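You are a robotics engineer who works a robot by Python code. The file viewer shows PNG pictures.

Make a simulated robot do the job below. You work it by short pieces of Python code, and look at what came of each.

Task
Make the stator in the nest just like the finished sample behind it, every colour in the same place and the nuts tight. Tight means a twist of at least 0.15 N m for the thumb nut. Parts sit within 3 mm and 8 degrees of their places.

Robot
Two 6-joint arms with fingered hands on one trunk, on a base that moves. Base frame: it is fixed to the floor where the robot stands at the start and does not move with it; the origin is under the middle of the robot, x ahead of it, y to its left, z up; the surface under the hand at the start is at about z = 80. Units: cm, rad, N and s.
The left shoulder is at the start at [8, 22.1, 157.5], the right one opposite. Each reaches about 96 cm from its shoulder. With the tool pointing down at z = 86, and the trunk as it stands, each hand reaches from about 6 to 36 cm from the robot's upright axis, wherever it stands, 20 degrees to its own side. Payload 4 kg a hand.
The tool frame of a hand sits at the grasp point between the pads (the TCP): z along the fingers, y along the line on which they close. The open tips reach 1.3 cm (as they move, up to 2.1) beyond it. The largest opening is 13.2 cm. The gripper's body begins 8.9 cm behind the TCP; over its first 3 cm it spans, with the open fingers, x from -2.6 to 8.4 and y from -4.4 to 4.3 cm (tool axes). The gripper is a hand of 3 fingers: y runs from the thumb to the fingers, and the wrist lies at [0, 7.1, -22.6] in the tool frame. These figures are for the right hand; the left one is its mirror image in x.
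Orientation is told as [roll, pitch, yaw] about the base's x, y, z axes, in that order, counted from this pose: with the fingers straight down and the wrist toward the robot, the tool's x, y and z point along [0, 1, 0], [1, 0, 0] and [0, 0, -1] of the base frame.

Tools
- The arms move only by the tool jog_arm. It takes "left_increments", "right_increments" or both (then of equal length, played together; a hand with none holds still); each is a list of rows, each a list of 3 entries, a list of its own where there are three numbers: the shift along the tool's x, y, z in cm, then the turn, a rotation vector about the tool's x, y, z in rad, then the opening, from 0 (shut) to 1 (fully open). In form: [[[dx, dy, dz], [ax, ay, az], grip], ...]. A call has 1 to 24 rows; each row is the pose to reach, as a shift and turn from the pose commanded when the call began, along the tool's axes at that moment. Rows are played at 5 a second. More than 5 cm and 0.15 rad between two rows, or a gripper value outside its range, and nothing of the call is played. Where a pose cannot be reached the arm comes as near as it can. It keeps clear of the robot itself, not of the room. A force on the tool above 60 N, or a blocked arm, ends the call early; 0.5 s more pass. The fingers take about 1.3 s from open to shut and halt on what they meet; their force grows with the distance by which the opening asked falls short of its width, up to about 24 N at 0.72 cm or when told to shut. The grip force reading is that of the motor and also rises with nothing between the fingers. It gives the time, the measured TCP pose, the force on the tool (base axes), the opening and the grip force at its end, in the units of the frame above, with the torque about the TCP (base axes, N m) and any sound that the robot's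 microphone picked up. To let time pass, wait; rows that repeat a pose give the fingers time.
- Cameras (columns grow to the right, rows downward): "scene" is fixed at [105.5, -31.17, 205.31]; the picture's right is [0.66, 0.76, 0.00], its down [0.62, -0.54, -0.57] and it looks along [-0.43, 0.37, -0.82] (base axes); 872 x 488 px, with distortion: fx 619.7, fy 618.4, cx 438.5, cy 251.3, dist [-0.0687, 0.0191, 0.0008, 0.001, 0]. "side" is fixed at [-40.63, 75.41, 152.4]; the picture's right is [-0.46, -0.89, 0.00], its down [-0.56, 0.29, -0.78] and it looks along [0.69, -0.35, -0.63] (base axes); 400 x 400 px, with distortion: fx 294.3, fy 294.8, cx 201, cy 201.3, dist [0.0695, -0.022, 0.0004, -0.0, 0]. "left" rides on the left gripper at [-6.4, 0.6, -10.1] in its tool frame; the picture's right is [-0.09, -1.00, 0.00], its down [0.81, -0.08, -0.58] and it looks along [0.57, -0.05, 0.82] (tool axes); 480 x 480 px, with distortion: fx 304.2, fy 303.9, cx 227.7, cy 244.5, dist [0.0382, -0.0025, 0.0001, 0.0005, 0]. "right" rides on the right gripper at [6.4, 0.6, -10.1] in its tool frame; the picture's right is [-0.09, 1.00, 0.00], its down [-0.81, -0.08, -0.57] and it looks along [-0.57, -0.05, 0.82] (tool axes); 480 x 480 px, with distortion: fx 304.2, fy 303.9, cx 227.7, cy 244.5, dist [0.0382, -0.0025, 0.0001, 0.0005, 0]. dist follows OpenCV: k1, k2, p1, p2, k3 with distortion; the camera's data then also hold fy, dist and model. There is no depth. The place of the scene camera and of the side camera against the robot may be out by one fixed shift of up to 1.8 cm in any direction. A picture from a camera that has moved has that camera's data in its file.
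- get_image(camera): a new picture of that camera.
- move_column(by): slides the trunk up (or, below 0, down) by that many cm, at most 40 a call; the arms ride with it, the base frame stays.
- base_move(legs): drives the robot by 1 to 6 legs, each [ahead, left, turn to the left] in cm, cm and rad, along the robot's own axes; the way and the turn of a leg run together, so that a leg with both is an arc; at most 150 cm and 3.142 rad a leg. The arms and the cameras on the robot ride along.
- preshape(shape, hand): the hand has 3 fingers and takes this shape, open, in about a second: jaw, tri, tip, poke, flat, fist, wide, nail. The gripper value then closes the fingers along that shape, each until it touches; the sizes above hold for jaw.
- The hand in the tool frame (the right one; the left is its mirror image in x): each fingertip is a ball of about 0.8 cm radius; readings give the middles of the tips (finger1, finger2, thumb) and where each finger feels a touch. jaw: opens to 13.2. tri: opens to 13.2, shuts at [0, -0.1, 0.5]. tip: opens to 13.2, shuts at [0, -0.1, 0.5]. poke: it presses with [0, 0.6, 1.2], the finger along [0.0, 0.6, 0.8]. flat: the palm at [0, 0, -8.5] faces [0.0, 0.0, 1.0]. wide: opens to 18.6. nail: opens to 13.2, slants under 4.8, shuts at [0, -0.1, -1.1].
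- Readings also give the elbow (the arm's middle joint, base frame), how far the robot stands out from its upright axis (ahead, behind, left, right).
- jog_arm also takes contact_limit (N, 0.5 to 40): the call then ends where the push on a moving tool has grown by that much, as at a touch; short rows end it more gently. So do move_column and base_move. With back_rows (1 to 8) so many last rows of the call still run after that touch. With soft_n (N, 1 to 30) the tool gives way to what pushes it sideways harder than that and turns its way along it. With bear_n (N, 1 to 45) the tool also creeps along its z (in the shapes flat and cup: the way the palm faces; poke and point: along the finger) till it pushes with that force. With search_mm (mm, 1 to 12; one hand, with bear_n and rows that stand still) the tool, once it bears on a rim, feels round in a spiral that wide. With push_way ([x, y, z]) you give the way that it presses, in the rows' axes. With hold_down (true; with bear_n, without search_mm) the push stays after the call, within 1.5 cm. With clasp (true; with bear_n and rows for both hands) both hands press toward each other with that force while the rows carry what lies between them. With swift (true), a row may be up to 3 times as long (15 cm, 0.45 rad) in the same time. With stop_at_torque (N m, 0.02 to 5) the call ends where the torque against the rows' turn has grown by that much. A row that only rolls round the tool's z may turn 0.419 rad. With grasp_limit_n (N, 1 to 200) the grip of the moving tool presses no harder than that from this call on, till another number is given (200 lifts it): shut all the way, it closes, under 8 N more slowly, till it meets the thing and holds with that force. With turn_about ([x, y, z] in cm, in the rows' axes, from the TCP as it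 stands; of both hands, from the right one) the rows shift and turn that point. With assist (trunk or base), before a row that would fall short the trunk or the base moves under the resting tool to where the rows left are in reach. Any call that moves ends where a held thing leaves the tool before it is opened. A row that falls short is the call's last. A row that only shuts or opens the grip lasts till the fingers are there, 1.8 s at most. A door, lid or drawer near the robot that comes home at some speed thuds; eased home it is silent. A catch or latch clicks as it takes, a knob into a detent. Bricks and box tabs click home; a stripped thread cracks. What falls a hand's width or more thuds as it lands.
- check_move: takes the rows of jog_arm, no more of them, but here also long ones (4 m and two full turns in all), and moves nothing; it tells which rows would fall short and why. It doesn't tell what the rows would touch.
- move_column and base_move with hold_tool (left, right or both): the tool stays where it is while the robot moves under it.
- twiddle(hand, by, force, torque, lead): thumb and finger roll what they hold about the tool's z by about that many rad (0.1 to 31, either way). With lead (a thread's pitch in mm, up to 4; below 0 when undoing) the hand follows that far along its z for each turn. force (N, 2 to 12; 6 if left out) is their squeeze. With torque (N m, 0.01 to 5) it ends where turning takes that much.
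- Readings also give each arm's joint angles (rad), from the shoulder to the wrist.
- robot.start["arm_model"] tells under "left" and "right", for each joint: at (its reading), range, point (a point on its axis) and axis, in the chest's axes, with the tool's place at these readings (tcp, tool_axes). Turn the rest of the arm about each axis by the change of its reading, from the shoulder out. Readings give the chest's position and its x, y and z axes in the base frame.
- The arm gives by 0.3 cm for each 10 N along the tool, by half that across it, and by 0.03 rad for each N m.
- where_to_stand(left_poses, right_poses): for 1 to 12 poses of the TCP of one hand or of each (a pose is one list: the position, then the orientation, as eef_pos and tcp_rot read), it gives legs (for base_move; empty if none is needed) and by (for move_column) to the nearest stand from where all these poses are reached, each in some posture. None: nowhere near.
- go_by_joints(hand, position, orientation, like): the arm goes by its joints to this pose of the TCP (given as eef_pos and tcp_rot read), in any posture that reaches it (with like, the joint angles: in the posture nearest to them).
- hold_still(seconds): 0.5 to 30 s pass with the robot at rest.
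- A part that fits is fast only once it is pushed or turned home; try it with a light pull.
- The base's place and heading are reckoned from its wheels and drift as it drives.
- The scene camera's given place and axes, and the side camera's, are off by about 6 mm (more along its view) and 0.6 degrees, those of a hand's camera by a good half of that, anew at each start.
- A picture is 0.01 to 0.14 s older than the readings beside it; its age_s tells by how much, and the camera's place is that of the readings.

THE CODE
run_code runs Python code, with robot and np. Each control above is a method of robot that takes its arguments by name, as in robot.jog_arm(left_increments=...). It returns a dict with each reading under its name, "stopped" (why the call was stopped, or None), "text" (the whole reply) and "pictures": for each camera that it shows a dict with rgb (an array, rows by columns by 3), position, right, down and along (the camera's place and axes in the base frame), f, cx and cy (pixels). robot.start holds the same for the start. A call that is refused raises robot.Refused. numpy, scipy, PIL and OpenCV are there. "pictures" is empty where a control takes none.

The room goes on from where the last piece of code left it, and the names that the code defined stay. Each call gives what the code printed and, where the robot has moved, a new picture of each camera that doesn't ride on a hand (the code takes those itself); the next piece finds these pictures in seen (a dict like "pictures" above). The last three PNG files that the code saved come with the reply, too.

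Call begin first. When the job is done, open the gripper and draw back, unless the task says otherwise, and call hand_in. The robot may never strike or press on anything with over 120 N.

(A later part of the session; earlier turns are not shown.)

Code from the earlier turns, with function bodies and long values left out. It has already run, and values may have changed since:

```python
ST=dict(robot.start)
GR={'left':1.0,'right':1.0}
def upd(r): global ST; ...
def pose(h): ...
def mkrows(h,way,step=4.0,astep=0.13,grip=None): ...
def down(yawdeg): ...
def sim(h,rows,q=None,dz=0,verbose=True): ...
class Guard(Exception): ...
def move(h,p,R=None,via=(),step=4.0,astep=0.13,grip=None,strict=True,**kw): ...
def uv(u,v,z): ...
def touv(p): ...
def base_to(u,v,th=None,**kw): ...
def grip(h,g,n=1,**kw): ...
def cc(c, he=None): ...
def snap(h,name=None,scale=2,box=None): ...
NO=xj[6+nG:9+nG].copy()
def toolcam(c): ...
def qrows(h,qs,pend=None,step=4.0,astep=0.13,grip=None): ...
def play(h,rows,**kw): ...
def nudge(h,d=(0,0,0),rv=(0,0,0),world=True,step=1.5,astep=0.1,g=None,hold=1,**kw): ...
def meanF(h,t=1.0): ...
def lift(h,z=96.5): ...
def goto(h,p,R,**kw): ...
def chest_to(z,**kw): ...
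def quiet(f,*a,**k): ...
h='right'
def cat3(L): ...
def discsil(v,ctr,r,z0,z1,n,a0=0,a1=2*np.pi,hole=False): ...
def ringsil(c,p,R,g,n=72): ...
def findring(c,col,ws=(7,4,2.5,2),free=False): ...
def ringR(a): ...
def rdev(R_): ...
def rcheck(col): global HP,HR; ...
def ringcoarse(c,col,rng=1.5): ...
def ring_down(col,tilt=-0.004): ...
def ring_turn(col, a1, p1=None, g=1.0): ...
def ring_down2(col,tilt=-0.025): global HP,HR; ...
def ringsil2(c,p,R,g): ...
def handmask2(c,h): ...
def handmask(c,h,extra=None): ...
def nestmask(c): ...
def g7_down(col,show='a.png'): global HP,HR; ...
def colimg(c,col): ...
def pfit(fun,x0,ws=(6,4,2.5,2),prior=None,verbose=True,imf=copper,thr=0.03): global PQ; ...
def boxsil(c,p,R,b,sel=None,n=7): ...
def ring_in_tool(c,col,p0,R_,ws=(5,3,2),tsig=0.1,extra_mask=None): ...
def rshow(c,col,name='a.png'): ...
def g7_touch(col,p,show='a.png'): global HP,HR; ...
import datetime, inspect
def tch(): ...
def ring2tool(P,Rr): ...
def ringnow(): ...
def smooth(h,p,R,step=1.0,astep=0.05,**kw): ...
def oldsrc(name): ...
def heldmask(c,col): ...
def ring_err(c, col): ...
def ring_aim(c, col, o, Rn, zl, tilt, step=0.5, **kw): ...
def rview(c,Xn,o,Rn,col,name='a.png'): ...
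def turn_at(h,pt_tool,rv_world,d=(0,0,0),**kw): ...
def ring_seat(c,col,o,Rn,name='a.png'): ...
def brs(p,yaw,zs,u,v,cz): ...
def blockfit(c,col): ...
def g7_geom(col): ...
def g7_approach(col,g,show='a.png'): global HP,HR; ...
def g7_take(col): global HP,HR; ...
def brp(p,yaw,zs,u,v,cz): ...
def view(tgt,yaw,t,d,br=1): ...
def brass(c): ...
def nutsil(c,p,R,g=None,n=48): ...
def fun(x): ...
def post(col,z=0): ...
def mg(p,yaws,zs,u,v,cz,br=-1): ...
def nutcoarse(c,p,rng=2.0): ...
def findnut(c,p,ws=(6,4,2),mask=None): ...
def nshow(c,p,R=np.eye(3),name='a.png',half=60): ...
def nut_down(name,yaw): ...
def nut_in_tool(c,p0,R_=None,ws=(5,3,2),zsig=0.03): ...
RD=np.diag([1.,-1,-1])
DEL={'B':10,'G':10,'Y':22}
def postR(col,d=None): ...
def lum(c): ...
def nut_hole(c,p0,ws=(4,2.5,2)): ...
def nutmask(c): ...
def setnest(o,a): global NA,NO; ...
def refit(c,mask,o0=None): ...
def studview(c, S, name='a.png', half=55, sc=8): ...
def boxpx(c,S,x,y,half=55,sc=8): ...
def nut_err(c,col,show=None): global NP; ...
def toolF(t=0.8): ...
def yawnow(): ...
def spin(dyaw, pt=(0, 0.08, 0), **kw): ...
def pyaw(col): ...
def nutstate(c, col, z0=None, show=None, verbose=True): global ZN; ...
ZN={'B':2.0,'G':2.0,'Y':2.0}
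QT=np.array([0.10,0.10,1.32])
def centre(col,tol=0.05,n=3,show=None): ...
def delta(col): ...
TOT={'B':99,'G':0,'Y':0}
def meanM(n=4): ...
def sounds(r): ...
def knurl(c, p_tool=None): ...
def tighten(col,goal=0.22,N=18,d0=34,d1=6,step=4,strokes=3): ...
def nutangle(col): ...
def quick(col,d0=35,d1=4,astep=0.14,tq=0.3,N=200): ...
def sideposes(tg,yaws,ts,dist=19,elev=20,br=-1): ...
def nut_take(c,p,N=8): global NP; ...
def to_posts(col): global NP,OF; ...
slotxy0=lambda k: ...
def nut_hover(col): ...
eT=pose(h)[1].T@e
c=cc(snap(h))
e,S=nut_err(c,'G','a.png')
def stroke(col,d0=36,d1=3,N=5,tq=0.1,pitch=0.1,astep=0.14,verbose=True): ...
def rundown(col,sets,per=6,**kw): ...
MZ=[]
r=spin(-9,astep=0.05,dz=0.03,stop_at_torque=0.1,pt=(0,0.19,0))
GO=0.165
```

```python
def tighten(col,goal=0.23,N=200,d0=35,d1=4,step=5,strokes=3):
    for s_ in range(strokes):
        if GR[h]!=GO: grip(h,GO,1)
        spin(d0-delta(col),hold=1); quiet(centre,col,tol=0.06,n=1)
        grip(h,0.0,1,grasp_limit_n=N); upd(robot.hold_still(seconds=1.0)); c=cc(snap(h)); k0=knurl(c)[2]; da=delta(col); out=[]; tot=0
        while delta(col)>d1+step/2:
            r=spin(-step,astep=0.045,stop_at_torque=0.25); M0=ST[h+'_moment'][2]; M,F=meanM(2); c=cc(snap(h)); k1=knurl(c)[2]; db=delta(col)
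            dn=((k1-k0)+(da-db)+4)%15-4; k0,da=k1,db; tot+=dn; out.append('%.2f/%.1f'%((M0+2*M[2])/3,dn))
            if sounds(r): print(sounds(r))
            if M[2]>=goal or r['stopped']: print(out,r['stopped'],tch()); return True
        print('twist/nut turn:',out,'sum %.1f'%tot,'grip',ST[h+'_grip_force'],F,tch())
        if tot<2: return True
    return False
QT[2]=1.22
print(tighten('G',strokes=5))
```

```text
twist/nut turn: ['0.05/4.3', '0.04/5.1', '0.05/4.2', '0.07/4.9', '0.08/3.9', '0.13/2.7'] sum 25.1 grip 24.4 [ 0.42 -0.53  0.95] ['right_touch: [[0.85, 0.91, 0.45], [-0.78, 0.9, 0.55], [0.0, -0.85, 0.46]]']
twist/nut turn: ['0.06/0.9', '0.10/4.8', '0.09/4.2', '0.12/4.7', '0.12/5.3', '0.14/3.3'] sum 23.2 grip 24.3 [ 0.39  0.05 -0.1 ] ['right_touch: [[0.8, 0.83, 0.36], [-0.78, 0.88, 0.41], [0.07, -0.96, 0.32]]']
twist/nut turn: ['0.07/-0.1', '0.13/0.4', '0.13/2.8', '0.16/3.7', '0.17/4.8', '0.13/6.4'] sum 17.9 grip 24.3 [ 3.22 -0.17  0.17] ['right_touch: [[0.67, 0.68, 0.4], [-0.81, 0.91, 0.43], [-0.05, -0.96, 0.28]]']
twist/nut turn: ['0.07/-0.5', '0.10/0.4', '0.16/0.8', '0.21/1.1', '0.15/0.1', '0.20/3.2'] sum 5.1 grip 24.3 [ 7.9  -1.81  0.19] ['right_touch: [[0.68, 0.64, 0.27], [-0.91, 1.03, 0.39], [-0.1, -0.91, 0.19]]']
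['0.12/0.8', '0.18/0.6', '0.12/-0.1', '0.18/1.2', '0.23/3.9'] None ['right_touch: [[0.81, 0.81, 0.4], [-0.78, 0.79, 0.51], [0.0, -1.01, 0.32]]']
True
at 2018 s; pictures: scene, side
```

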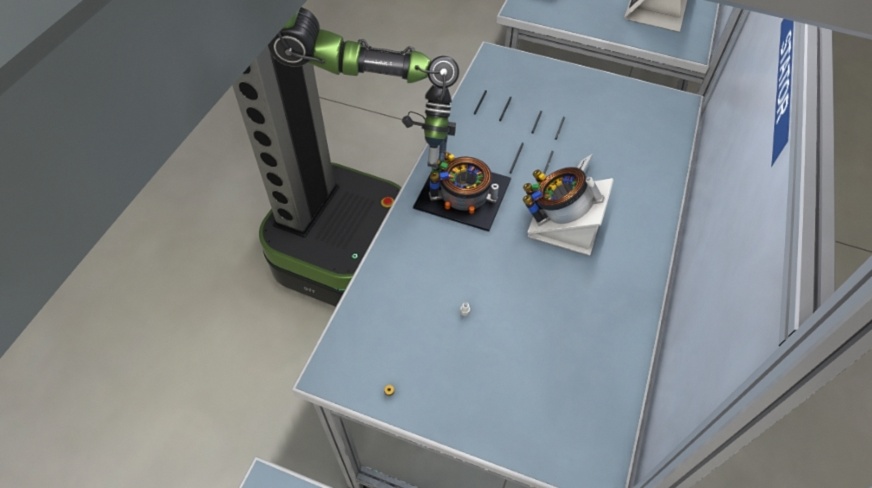

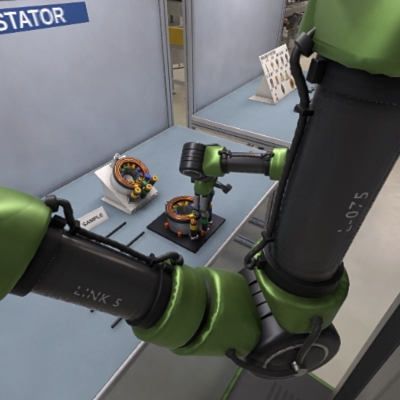

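```python
def onto(col,d=20):
    # open hand down around a nut that is already on its stud
    R=postR(col,d); p,_=pose(h); move(h,post(col,ZN[col]+4.0)-R@QT,R,via=[(np.array([p[0],p[1],max(p[2],NO[2]+7)]),None)]); upd(robot.hold_still(seconds=0.5))
    for up in (1.7,0.0):
        c=cc(snap(h)); q=nutstate(c,col,show='a.png'); e=q-QT-[0,0,up]
        if np.abs(e[:2]).max()>0.7: raise Guard('far off')
        r=nudge(h,e,world=False,step=0.3,contact_limit=3)
        if r['stopped']: raise Guard('touch')
    centre(col)
grip(h,GO,1); spin(20-delta('G'),hold=1); c=cc(snap(h)); nutstate(c,'G'); nudge(h,[0,0,4],step=0.6)
onto('B'); print(tighten('B',strokes=3))
```

```text
G nut bottom z 1.65 side 0.01 r 0.39 (32, 0.11) in tool [0.22 0.09 1.26] delta 18.9
B nut bottom z 1.68 side 0.02 r 0.37 (32, 0.27) in tool [0.51 0.29 4.8 ] delta 20.2
B nut bottom z 1.61 side 0.02 r 0.38 (32, 0.28) in tool [-0.01  0.09  3.  ] delta 20.2
B nut bottom z 1.62 side 0.02 r 0.38 (32, 0.29) in tool [0.13 0.03 1.31] delta 20.2
B nut bottom z 1.63 side 0.02 r 0.38 (32, 0.32) in tool [0.14 0.03 1.17] delta 20.2
twist/nut turn: ['0.10/1.0', '0.16/0.9', '0.12/-1.1', '0.16/0.2', '0.13/10.1', '0.17/-1.3'] sum 9.8 grip 23.9 [ 4.92 -1.9  -0.34] ['right_touch: [[0.76, 0.54, 0.47], [-0.87, 1.13, 0.47], [-0.12, -0.83, 0.3]]']
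twist/nut turn: ['0.06/0.6', '0.15/0.3', '0.12/-0.2', '0.18/0.7', '0.12/0.2', '0.14/-0.9'] sum 0.6 grip 23.9 [5.64 2.17 0.16] ['right_touch: [[0.7, 0.65, 0.29], [-0.77, 1.17, 0.49], [-0.13, -0.88, 0.21]]']
True
at 2061 s; pictures: scene, side, a.png
```

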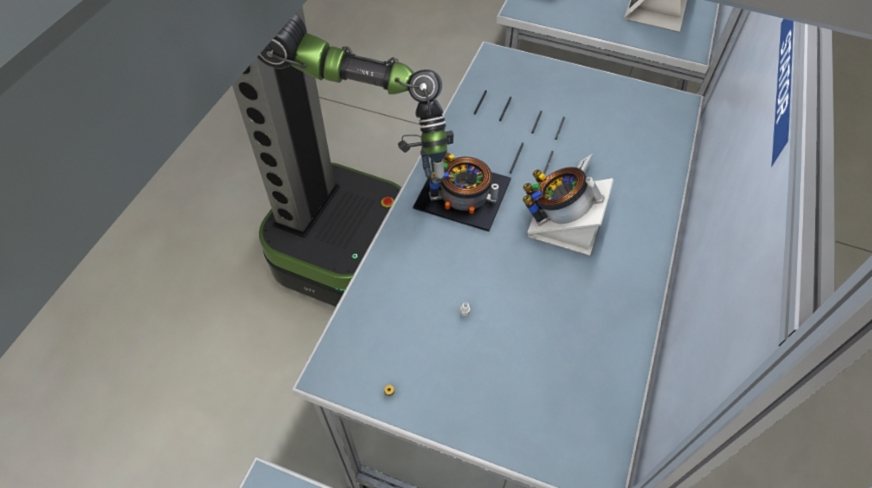

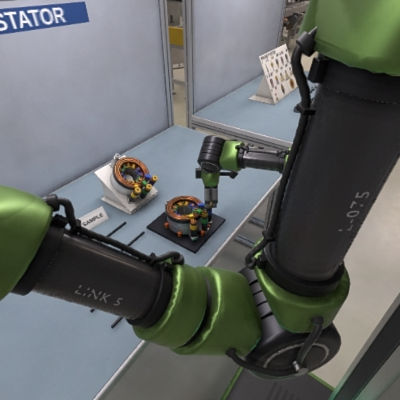

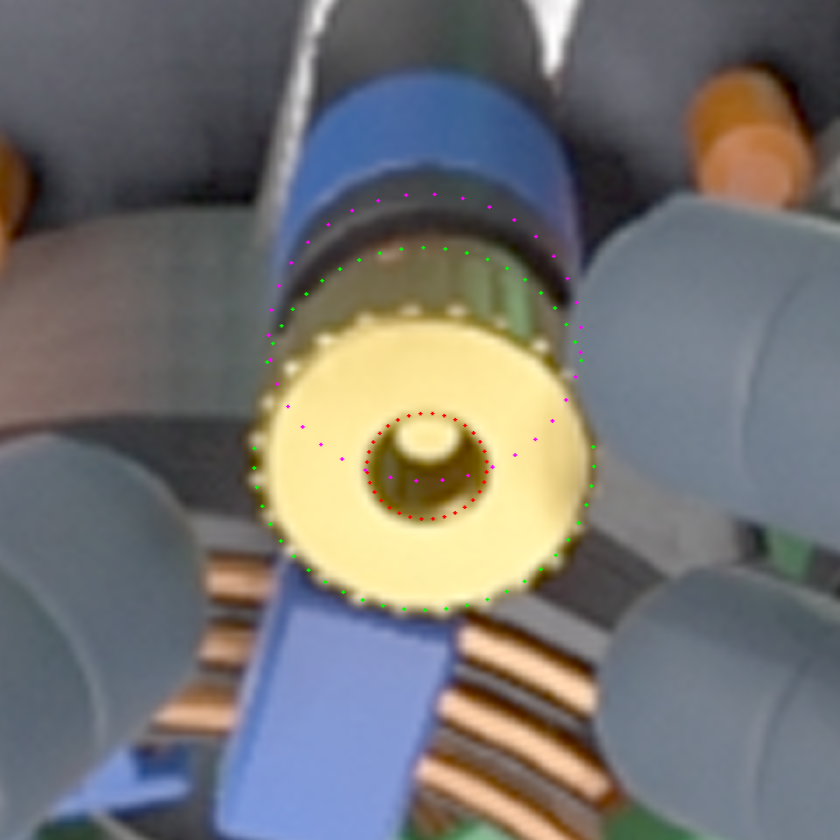

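```python
QT[:]=[0.2,-0.02,1.25]
print(tighten('B',strokes=1)); print(tighten('B',strokes=1))
```

```text
twist/nut turn: ['0.08/0.4', '0.16/1.1', '0.19/-0.3', '0.12/0.0', '0.19/0.5', '0.13/-2.2'] sum -0.5 grip 24.4 [3.96 1.11 0.09] ['right_touch: [[0.68, 0.6, 0.28], [-0.79, 0.85, 0.49], [-0.06, -0.97, 0.31]]']
True
twist/nut turn: ['0.07/0.0', '0.13/0.8', '0.18/1.2', '0.09/-0.9', '0.14/0.9', '0.13/-0.2'] sum 1.8 grip 24.0 [ 2.26  0.21 -1.7 ] ['right_touch: [[0.68, 0.7, 0.6], [-0.81, 0.75, 0.54], [0.06, -1.06, 0.4]]']
True
at 2096 s; pictures: scene, side
```

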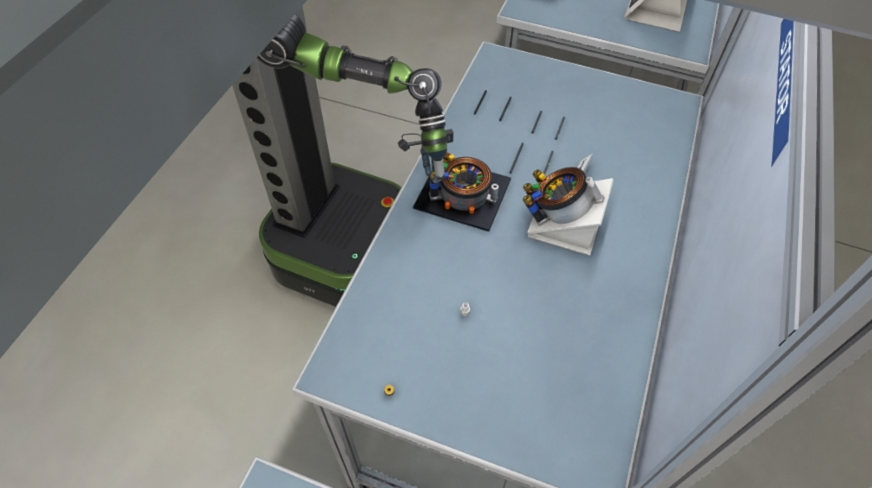

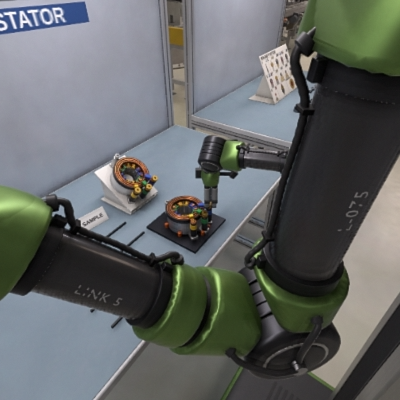

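```python
grip(h,GO,1,grasp_limit_n=8); spin(20-delta('B'),hold=1); quiet(centre,'B',n=1); nudge(h,[0,0,5],step=0.6); grip(h,0.25,1)
goto(h,uv(43,8,104),down(150),br=-1)
base_to(6,30); chest_to(146); print('left',touv(pose('left')[0]),'right',touv(pose(h)[0]))
goto(h,uv(54,-28,93),down(120),br=-1)
c,pn=nut_down('nut3',115)
```

```text
base uv [ 5.72 29.89] hd 28.5 None
chest z 145.92 None
left [ 41.78  78.79 107.51] right [55.04 -3.62 92.44]
coarse [0.16 0.5  0.2 ]
nut [62.98 -1.24 80.03] [0.14 0.07] (48, 0.19)
nut [62.92 -1.33 80.03] [-0.06 -0.08] (47, 0.22)
nut [62.93 -1.48 80.03] [ 0.   -0.16] (46, 0.16)
in tool [0.02 0.12 2.28]
at 2114 s; pictures: scene, side, a.png
```

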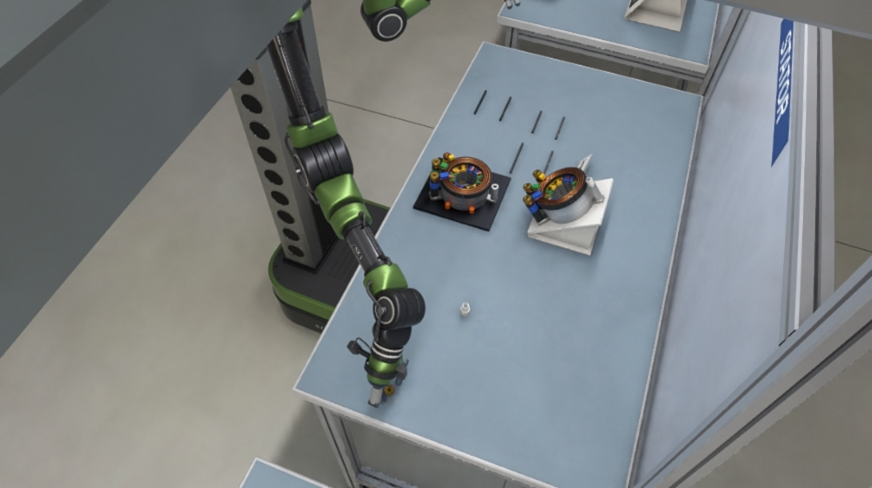

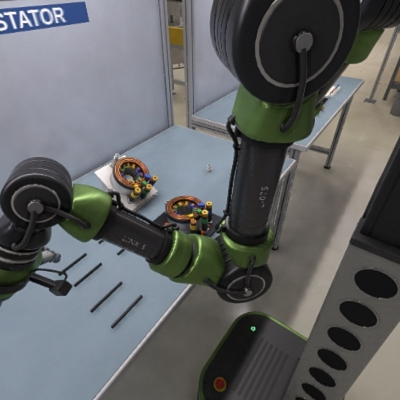

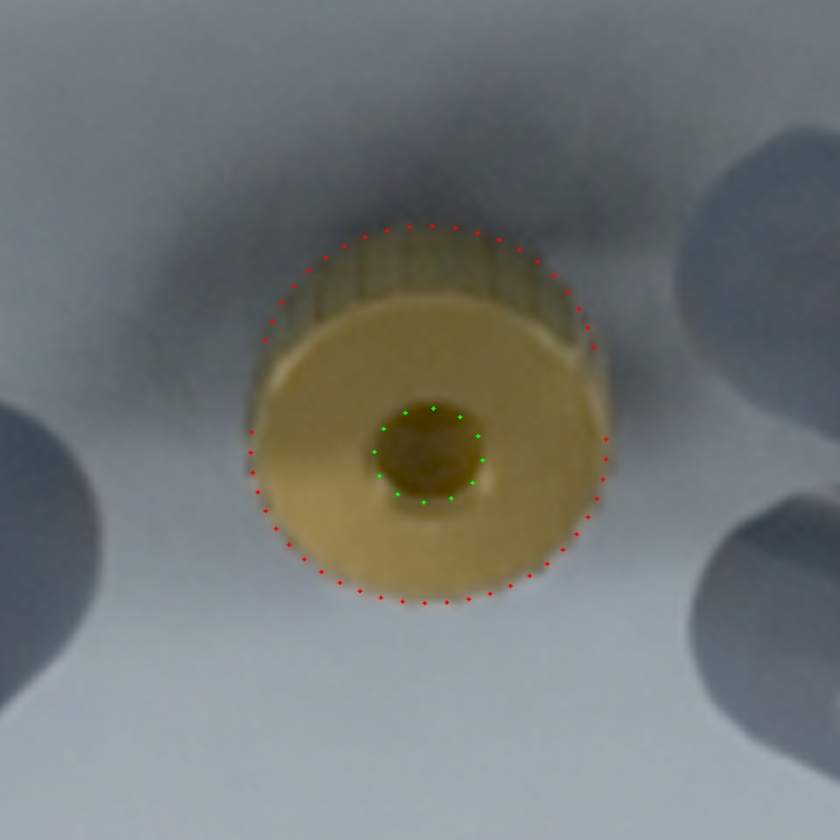

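```python
c=nut_take(c,pn)
for (u,v) in ((-10,46),(-13,46),(-16,46),(-13,49)):
    print(u,v,[mg(post('Y'),(pyaw('Y')+d,),(89.4,94.5),u,v,157.5) for d in (2,20,37)],mg(NO,(162,),(95,),u,v,157.5))
```

```text
True [0.51 0.02 0.23] [] 1.480000000000004
before [-0.05  0.14  1.49] (49, 0.13) 1.4447328838110423
[ 0.04 -0.62  0.53] 1.27 6.7 ['right_touch: [[0.74, 0.91, 0.54], [-0.74, 0.85, 0.5], [-0.13, -0.93, 0.41]]']
up [-0.03  0.07  1.5 ] (41, 0.31) 1.43 ['right_touch: [[0.75, 0.85, 0.38], [-0.82, 0.86, 0.5], [-0.07, -0.97, 0.4]]']
hole [-0.01  0.05  1.5 ] r 0.33 (32, 0.26)
-10 46 [0.03, 0.16, 0.32] 0.7
-13 46 [0.08, 0.21, 0.36] 0.8
-16 46 [0.11, 0.26, 0.41] 0.7
-13 49 [0.1, 0.23, 0.39] 0.78
at 2123 s; pictures: scene, side, a.png
```

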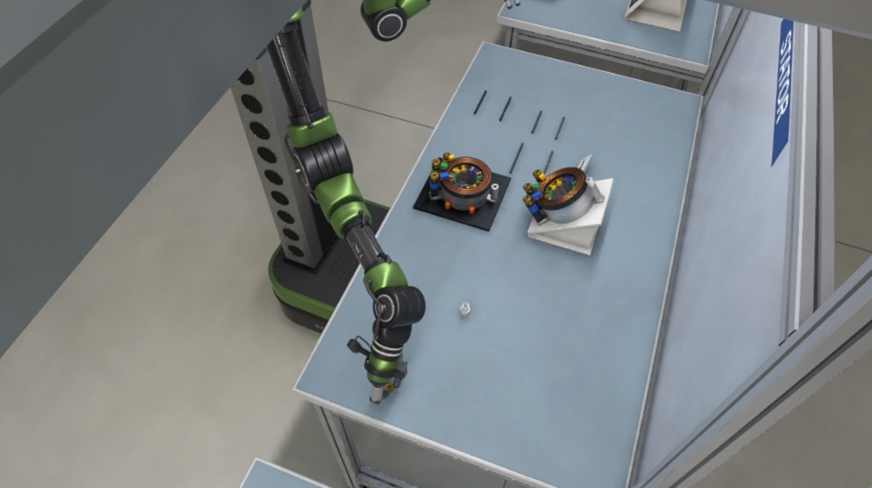

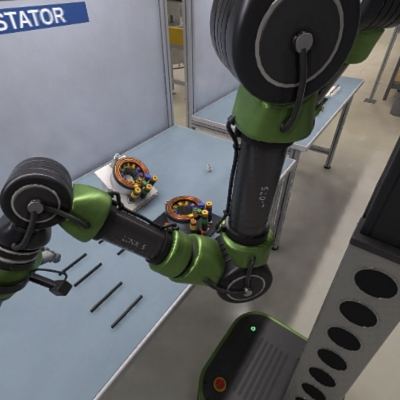

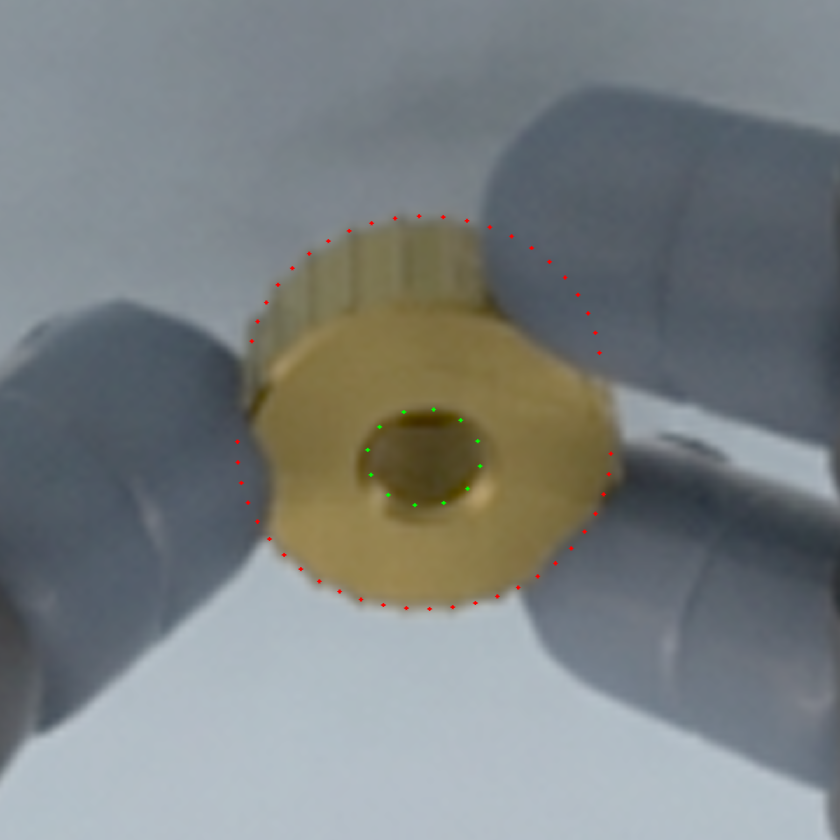

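```python
r=quiet(nudge,h,[0,0,-1.2],step=0.3); r=quiet(nudge,h,[0,0,-0.6],step=0.05,contact_limit=1.5); print(r['stopped'] is not None)
grip(h,0.22,2); c=cc(snap(h)); NP=nut_in_tool(c,np.array([0,0.1,1.5]),ws=(8,5,3,2)); print(NP,PQ); nshow(toolcam(c),NP,RD,'b.png')
nudge(h,[NP[0]-0.02,NP[1]-0.12,0],world=False); c=cc(snap(h)); NP=nut_in_tool(c,np.array([0,0.1,1.5]),ws=(8,5,3,2)); print(NP,PQ)
grip(h,0.0,1,grasp_limit_n=7); print(meanF(h,0.5),ST[h+'_grip_width'],ST[h+'_grip_force'],tch())
nudge(h,[0,0,1.5],step=0.3); c=cc(snap(h)); NP=nut_in_tool(c,NP); print('up',NP,PQ,ST[h+'_grip_width'],tch()); nshow(toolcam(c),NP,RD)
```

```text
True
[ 0.01 -0.02  1.49] (49, 0.23)
[0.02 0.11 1.49] (49, 0.18)
[-0.11 -0.09  0.13] 1.31 5.6 ['right_touch: [[0.7, 0.99, 0.45], [-0.69, 1.07, 0.5], [-0.13, -0.85, 0.41]]']
up [0.02 0.24 1.5 ] (41, 0.36) 1.33 ['right_touch: [[0.72, 1.13, 0.42], [-0.69, 1.06, 0.48], [0.01, -0.82, 0.4]]']
at 2134 s; pictures: scene, side, b.png, a.png
```

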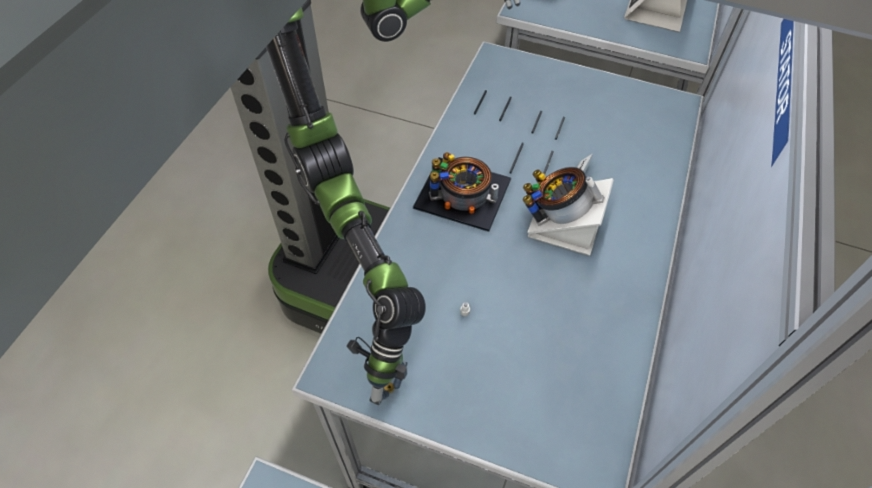

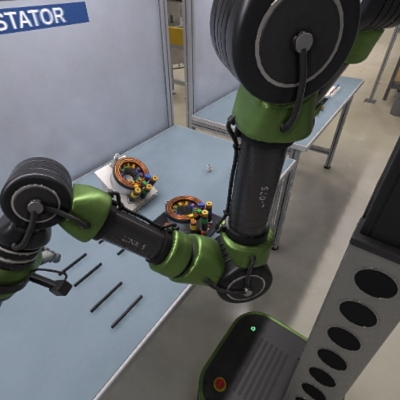

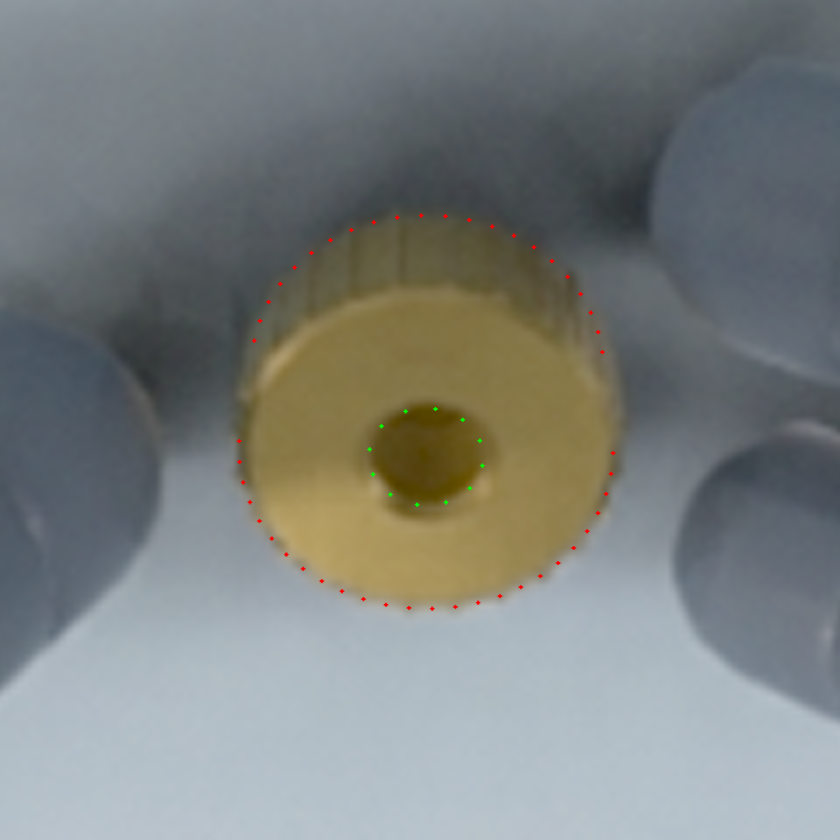

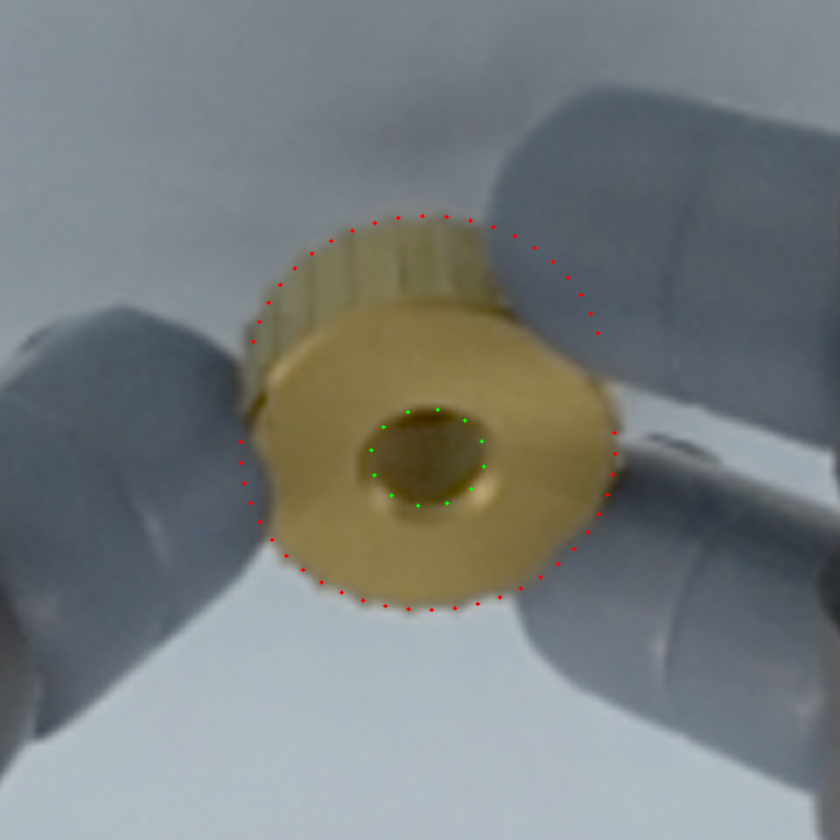

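```python
src=inspect.getsource(to_posts).replace('base_to(-6,42)','base_to(*STAND)'); exec(src); STAND=(-15,46)
lift(h,89); goto(h,uv(59,-3,92),down(155),br=-1,held=1.6)
q=np.array(ST['left_joint angles']); q[0]=0.55; play('left',qrows('left',[q])); print(touv(pose('left')[0]))
o,a=to_posts('Y')
```

```text
[ 47.27  70.76 107.86]
chest z 157.34 None
base uv [-15.38  46.14] hd 28.5 None
hole [-0.07  0.16  1.5 ] r 0.38 (32, 0.15)
coarse [ 4.03  0.2  -0.2 ]
fit n=282 inl=0.78 med=0.27
fit n=272 inl=0.77 med=0.26
moved [ 0.14 -0.02  0.08] 0.08060887708956838
at 2146 s; pictures: scene, side, a.png
```

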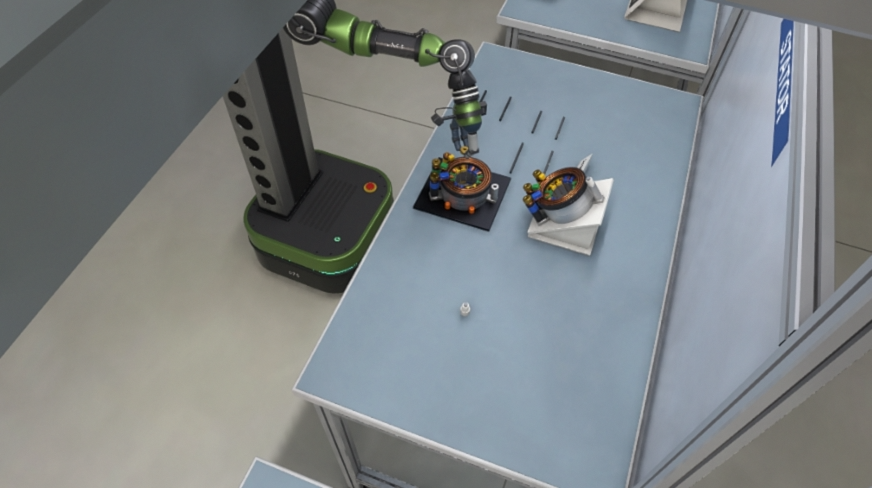

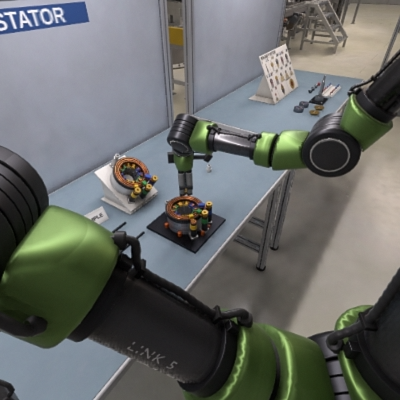

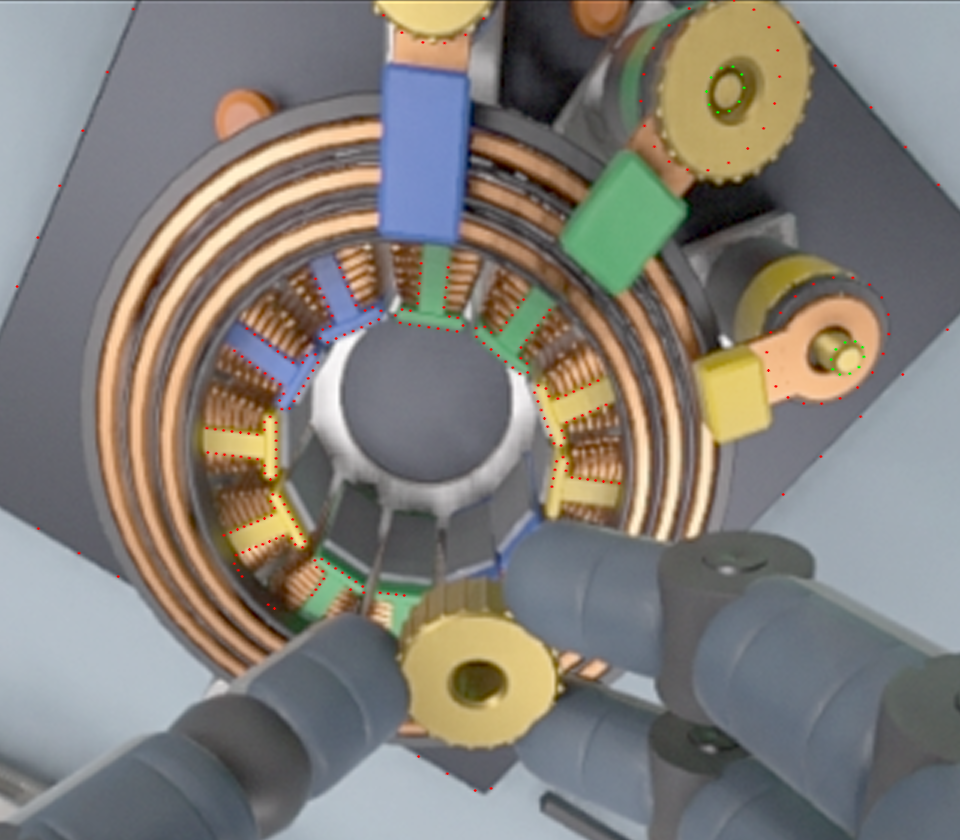

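```python
setnest(o,a); OF=o.copy(); DEL['Y']=15
R=postR('Y'); print(sim(h,mkrows(h,[(post('Y',7.5)-R@NP,R),(post('Y',1.5)-R@NP,R),(post('Y',1.5)-R@NP,postR('Y',0))]))[0])
e=nut_hover('Y')
```

```text
maxerr 0.01 at 10/14 qend [-0.23  0.57  0.    0.64 -0.48 -1.72 -0.74] q6 min -1.84
0.008708407121841996
NP [-0.06  0.16  1.5 ] nest [-0.14  0.26  0.08] nut-stud (tool axes) [0.1  0.23 6.01]
nut bottom - stud [0.01 0.23 5.83] in tool axes [-0.03  0.22 -5.83]
NP [-0.06  0.16  1.5 ] nest [-0.16  0.18  0.22] nut-stud (tool axes) [ 0.06 -0.13  3.74]
NP [-0.06  0.24  1.5 ] nest [-0.15  0.08  0.15] nut-stud (tool axes) [0.02 0.04 2.9 ]
nut bottom - stud [0.11 0.06 2.72] in tool axes [-0.11  0.03 -2.72]
at 2152 s; pictures: scene, side, b.png, a.png
```

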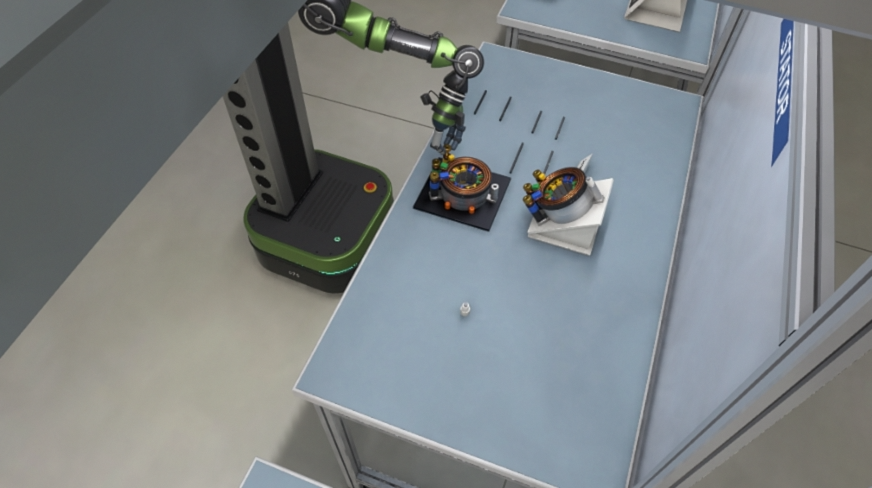

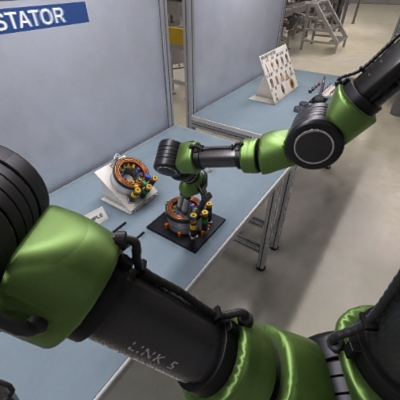

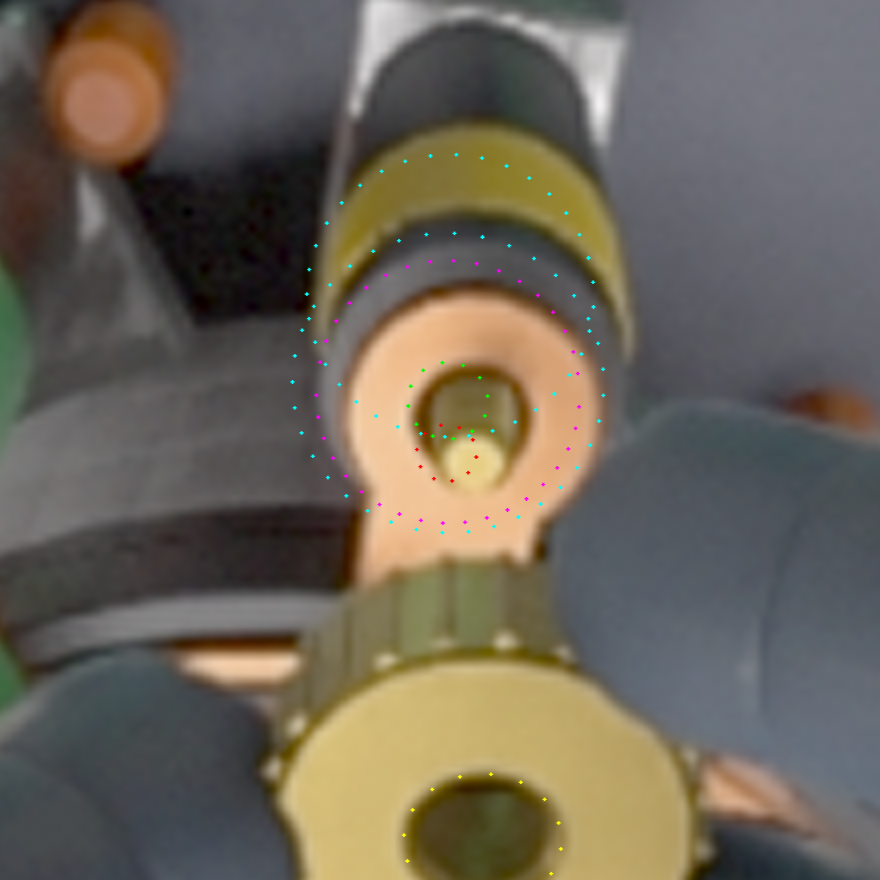

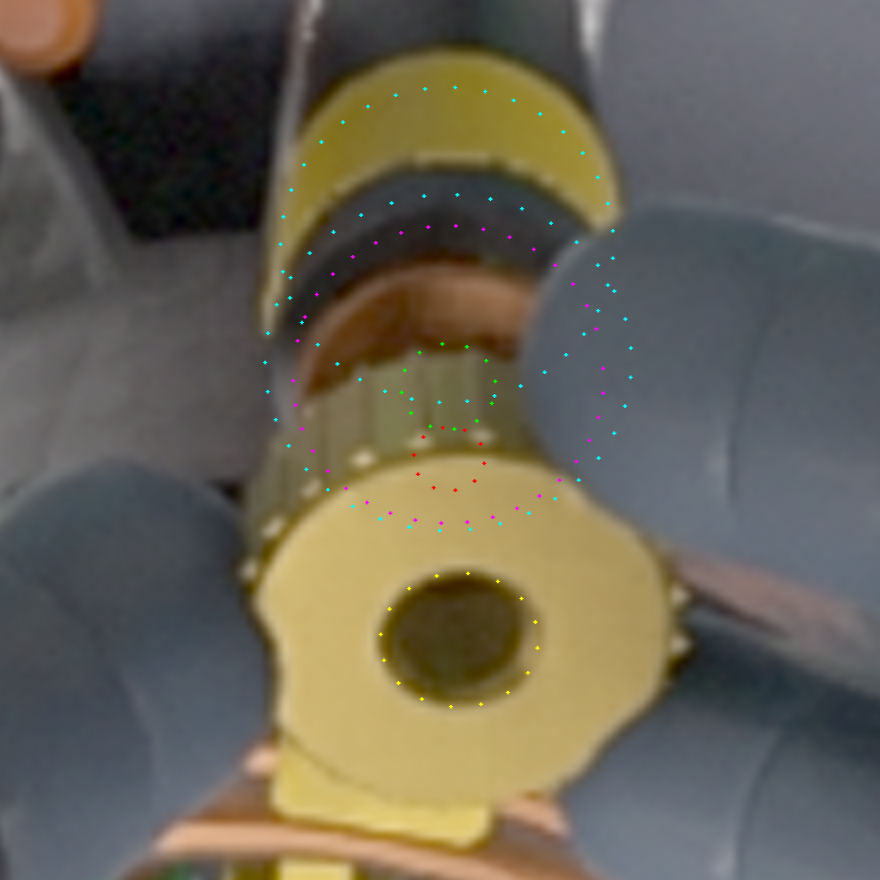

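```python
OF=OF+[-0.15,0.1,0.15]
r=nudge(h,[-0.01,-0.02,0.4],world=False,step=0.1,contact_limit=2); c=cc(snap(h)); e,S=nut_err(c,'Y','b.png')
eT=pose(h)[1].T@e
if np.abs(eT[:2]).max()>0.14: raise Guard('look first')
r=nudge(h,[-eT[0]*.7,-eT[1]*.7,0.8],world=False,step=0.04,contact_limit=2); print(toolF(),tch())
c=cc(snap(h)); e,S=nut_err(c,'Y','a.png')
```

```text
NP [-0.06  0.24  1.5 ] nest [0.   0.19 0.04] nut-stud (tool axes) [0.06 0.06 2.43]
nut bottom - stud [0.05 0.06 2.25] in tool axes [-0.06  0.05 -2.25]
STOP: stopped in row 17 (right hand): the force on the tool changed by as much as was asked; the commanded pose now lies on the row's line, as far along as the tool got
[-2.71  0.65  0.73] ['right_touch: [[0.69, 1.01, 0.45], [-0.65, 1.11, 0.48], [0.03, -0.85, 0.37]]']
NP [-0.07  0.2   1.5 ] nest [-0.02  0.1   0.34] nut-stud (tool axes) [-0.06 -0.    1.91]
nut bottom - stud [0.18 0.03 1.73] in tool axes [-0.18 -0.02 -1.73]
at 2158 s; pictures: scene, side, b.png, a.png
```

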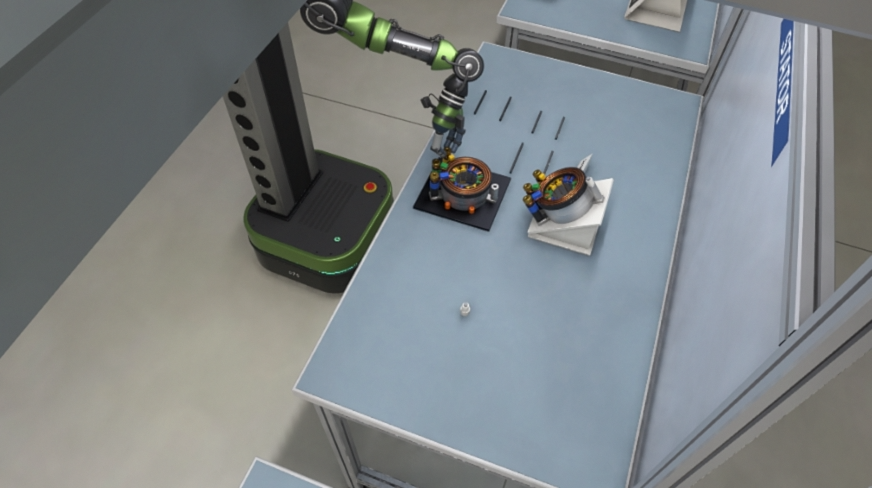

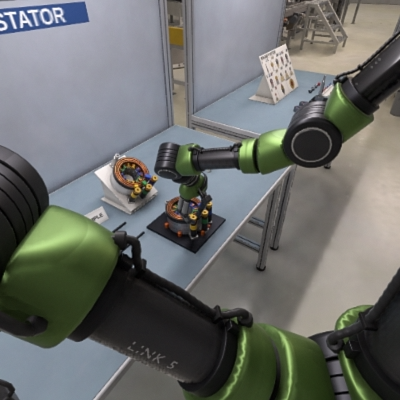

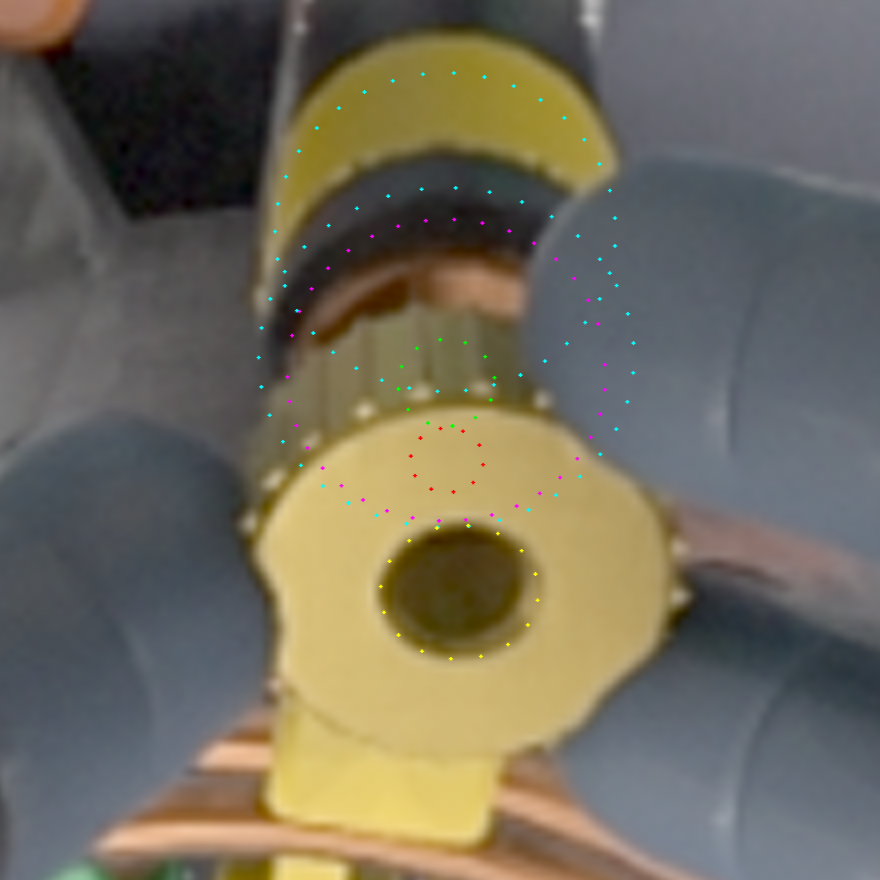

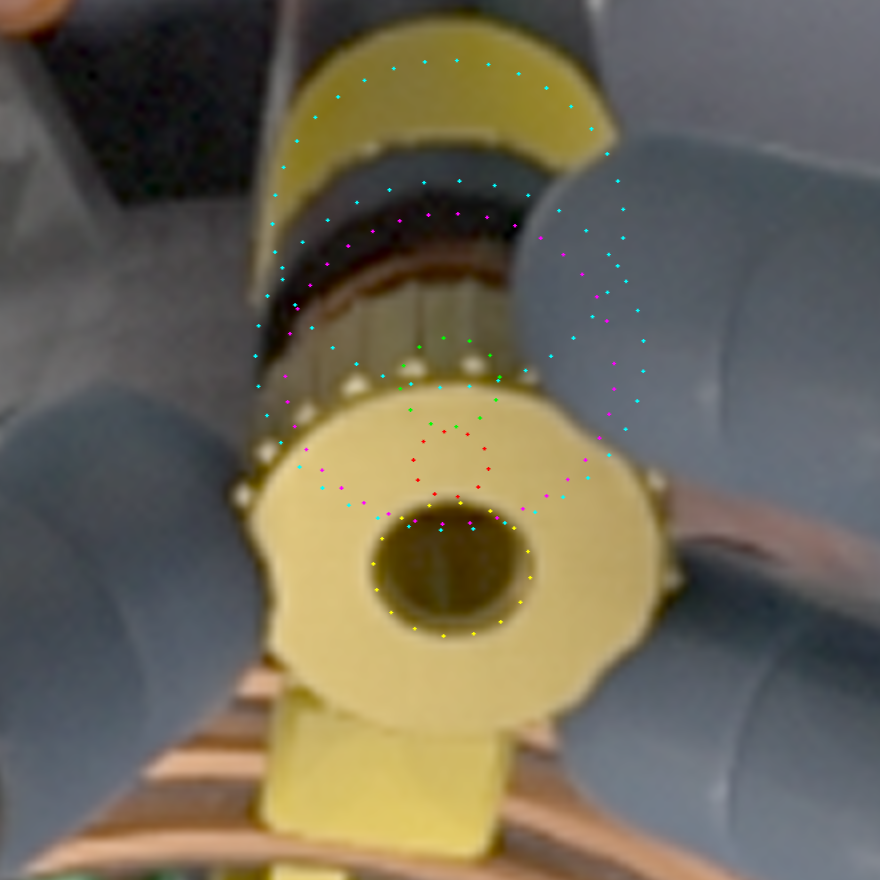

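```python
QT[:]=[0.13,0.07,1.34]; ZN['Y']=2.05; OF=NO+[-0.05,0.13,0.2]
r=spin(-9,astep=0.05,dz=0.03,stop_at_torque=0.1,pt=(-0.03,0.19,0)); print(toolF(),ST[h+'_moment'],r['stopped'])
grip(h,GO,1); spin(20-delta('Y'),hold=1); centre('Y')
print(rundown('Y',3))
```

```text
[-1.86  1.3  -0.04] [0.02, -0.02, 0.03] None
Y nut bottom z 2.07 side 0.01 r 0.37 (32, 0.13) in tool [0.06 0.16 1.2 ] delta 19.8
Y nut bottom z 2.05 side 0.01 r 0.37 (32, 0.12) in tool [0.12 0.1  1.33] delta 19.6
36->3 w 1.15 1.29 [-0.19 -0.61 -0.7 ] [ 2.29  0.44 -0.71] [0.01, -0.01, -0.01]   [] []
total 197 [0.06, 0.04, 0.03, 0.02, -0.01, -0.01] [] Y nut bottom z 1.90 side 0.02 r 0.33 (32, 0.19) in tool [0.   0.11 1.44] delta 20.2
Y nut bottom z 2.02 side 0.01 r 0.37 (32, 0.12) in tool [0.13 0.12 1.22] delta 20.2
36->3 w 1.41 1.40 [ 1.05 -0.14 -0.1 ] [ 0.81 -0.99 -0.8 ] [-0.01, 0.02, 0.03]   [] []
total 393 [0.02, 0.02, 0.03, 0.02, 0.07, 0.03] [] Y nut bottom z 1.96 side 0.01 r 0.38 (32, 0.13) in tool [0.23 0.12 1.24] delta 20.0
Y nut bottom z 1.94 side 0.02 r 0.38 (32, 0.13) in tool [0.15 0.13 1.34] delta 20.0
36->3 w 1.26 1.31 [ 0.34  0.58 -0.5 ] [ 0.4 -0.7 -1.1] [-0.02, 0.02, 0.0]   [] []
total 589 [0.02, 0.04, 0.03, 0.02, 0.04, 0.0] [] Y nut bottom z 1.91 side 0.02 r 0.38 (32, 0.16) in tool [0.14 0.09 1.37] delta 19.6
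False
at 2255 s; pictures: scene, side, a.png
```

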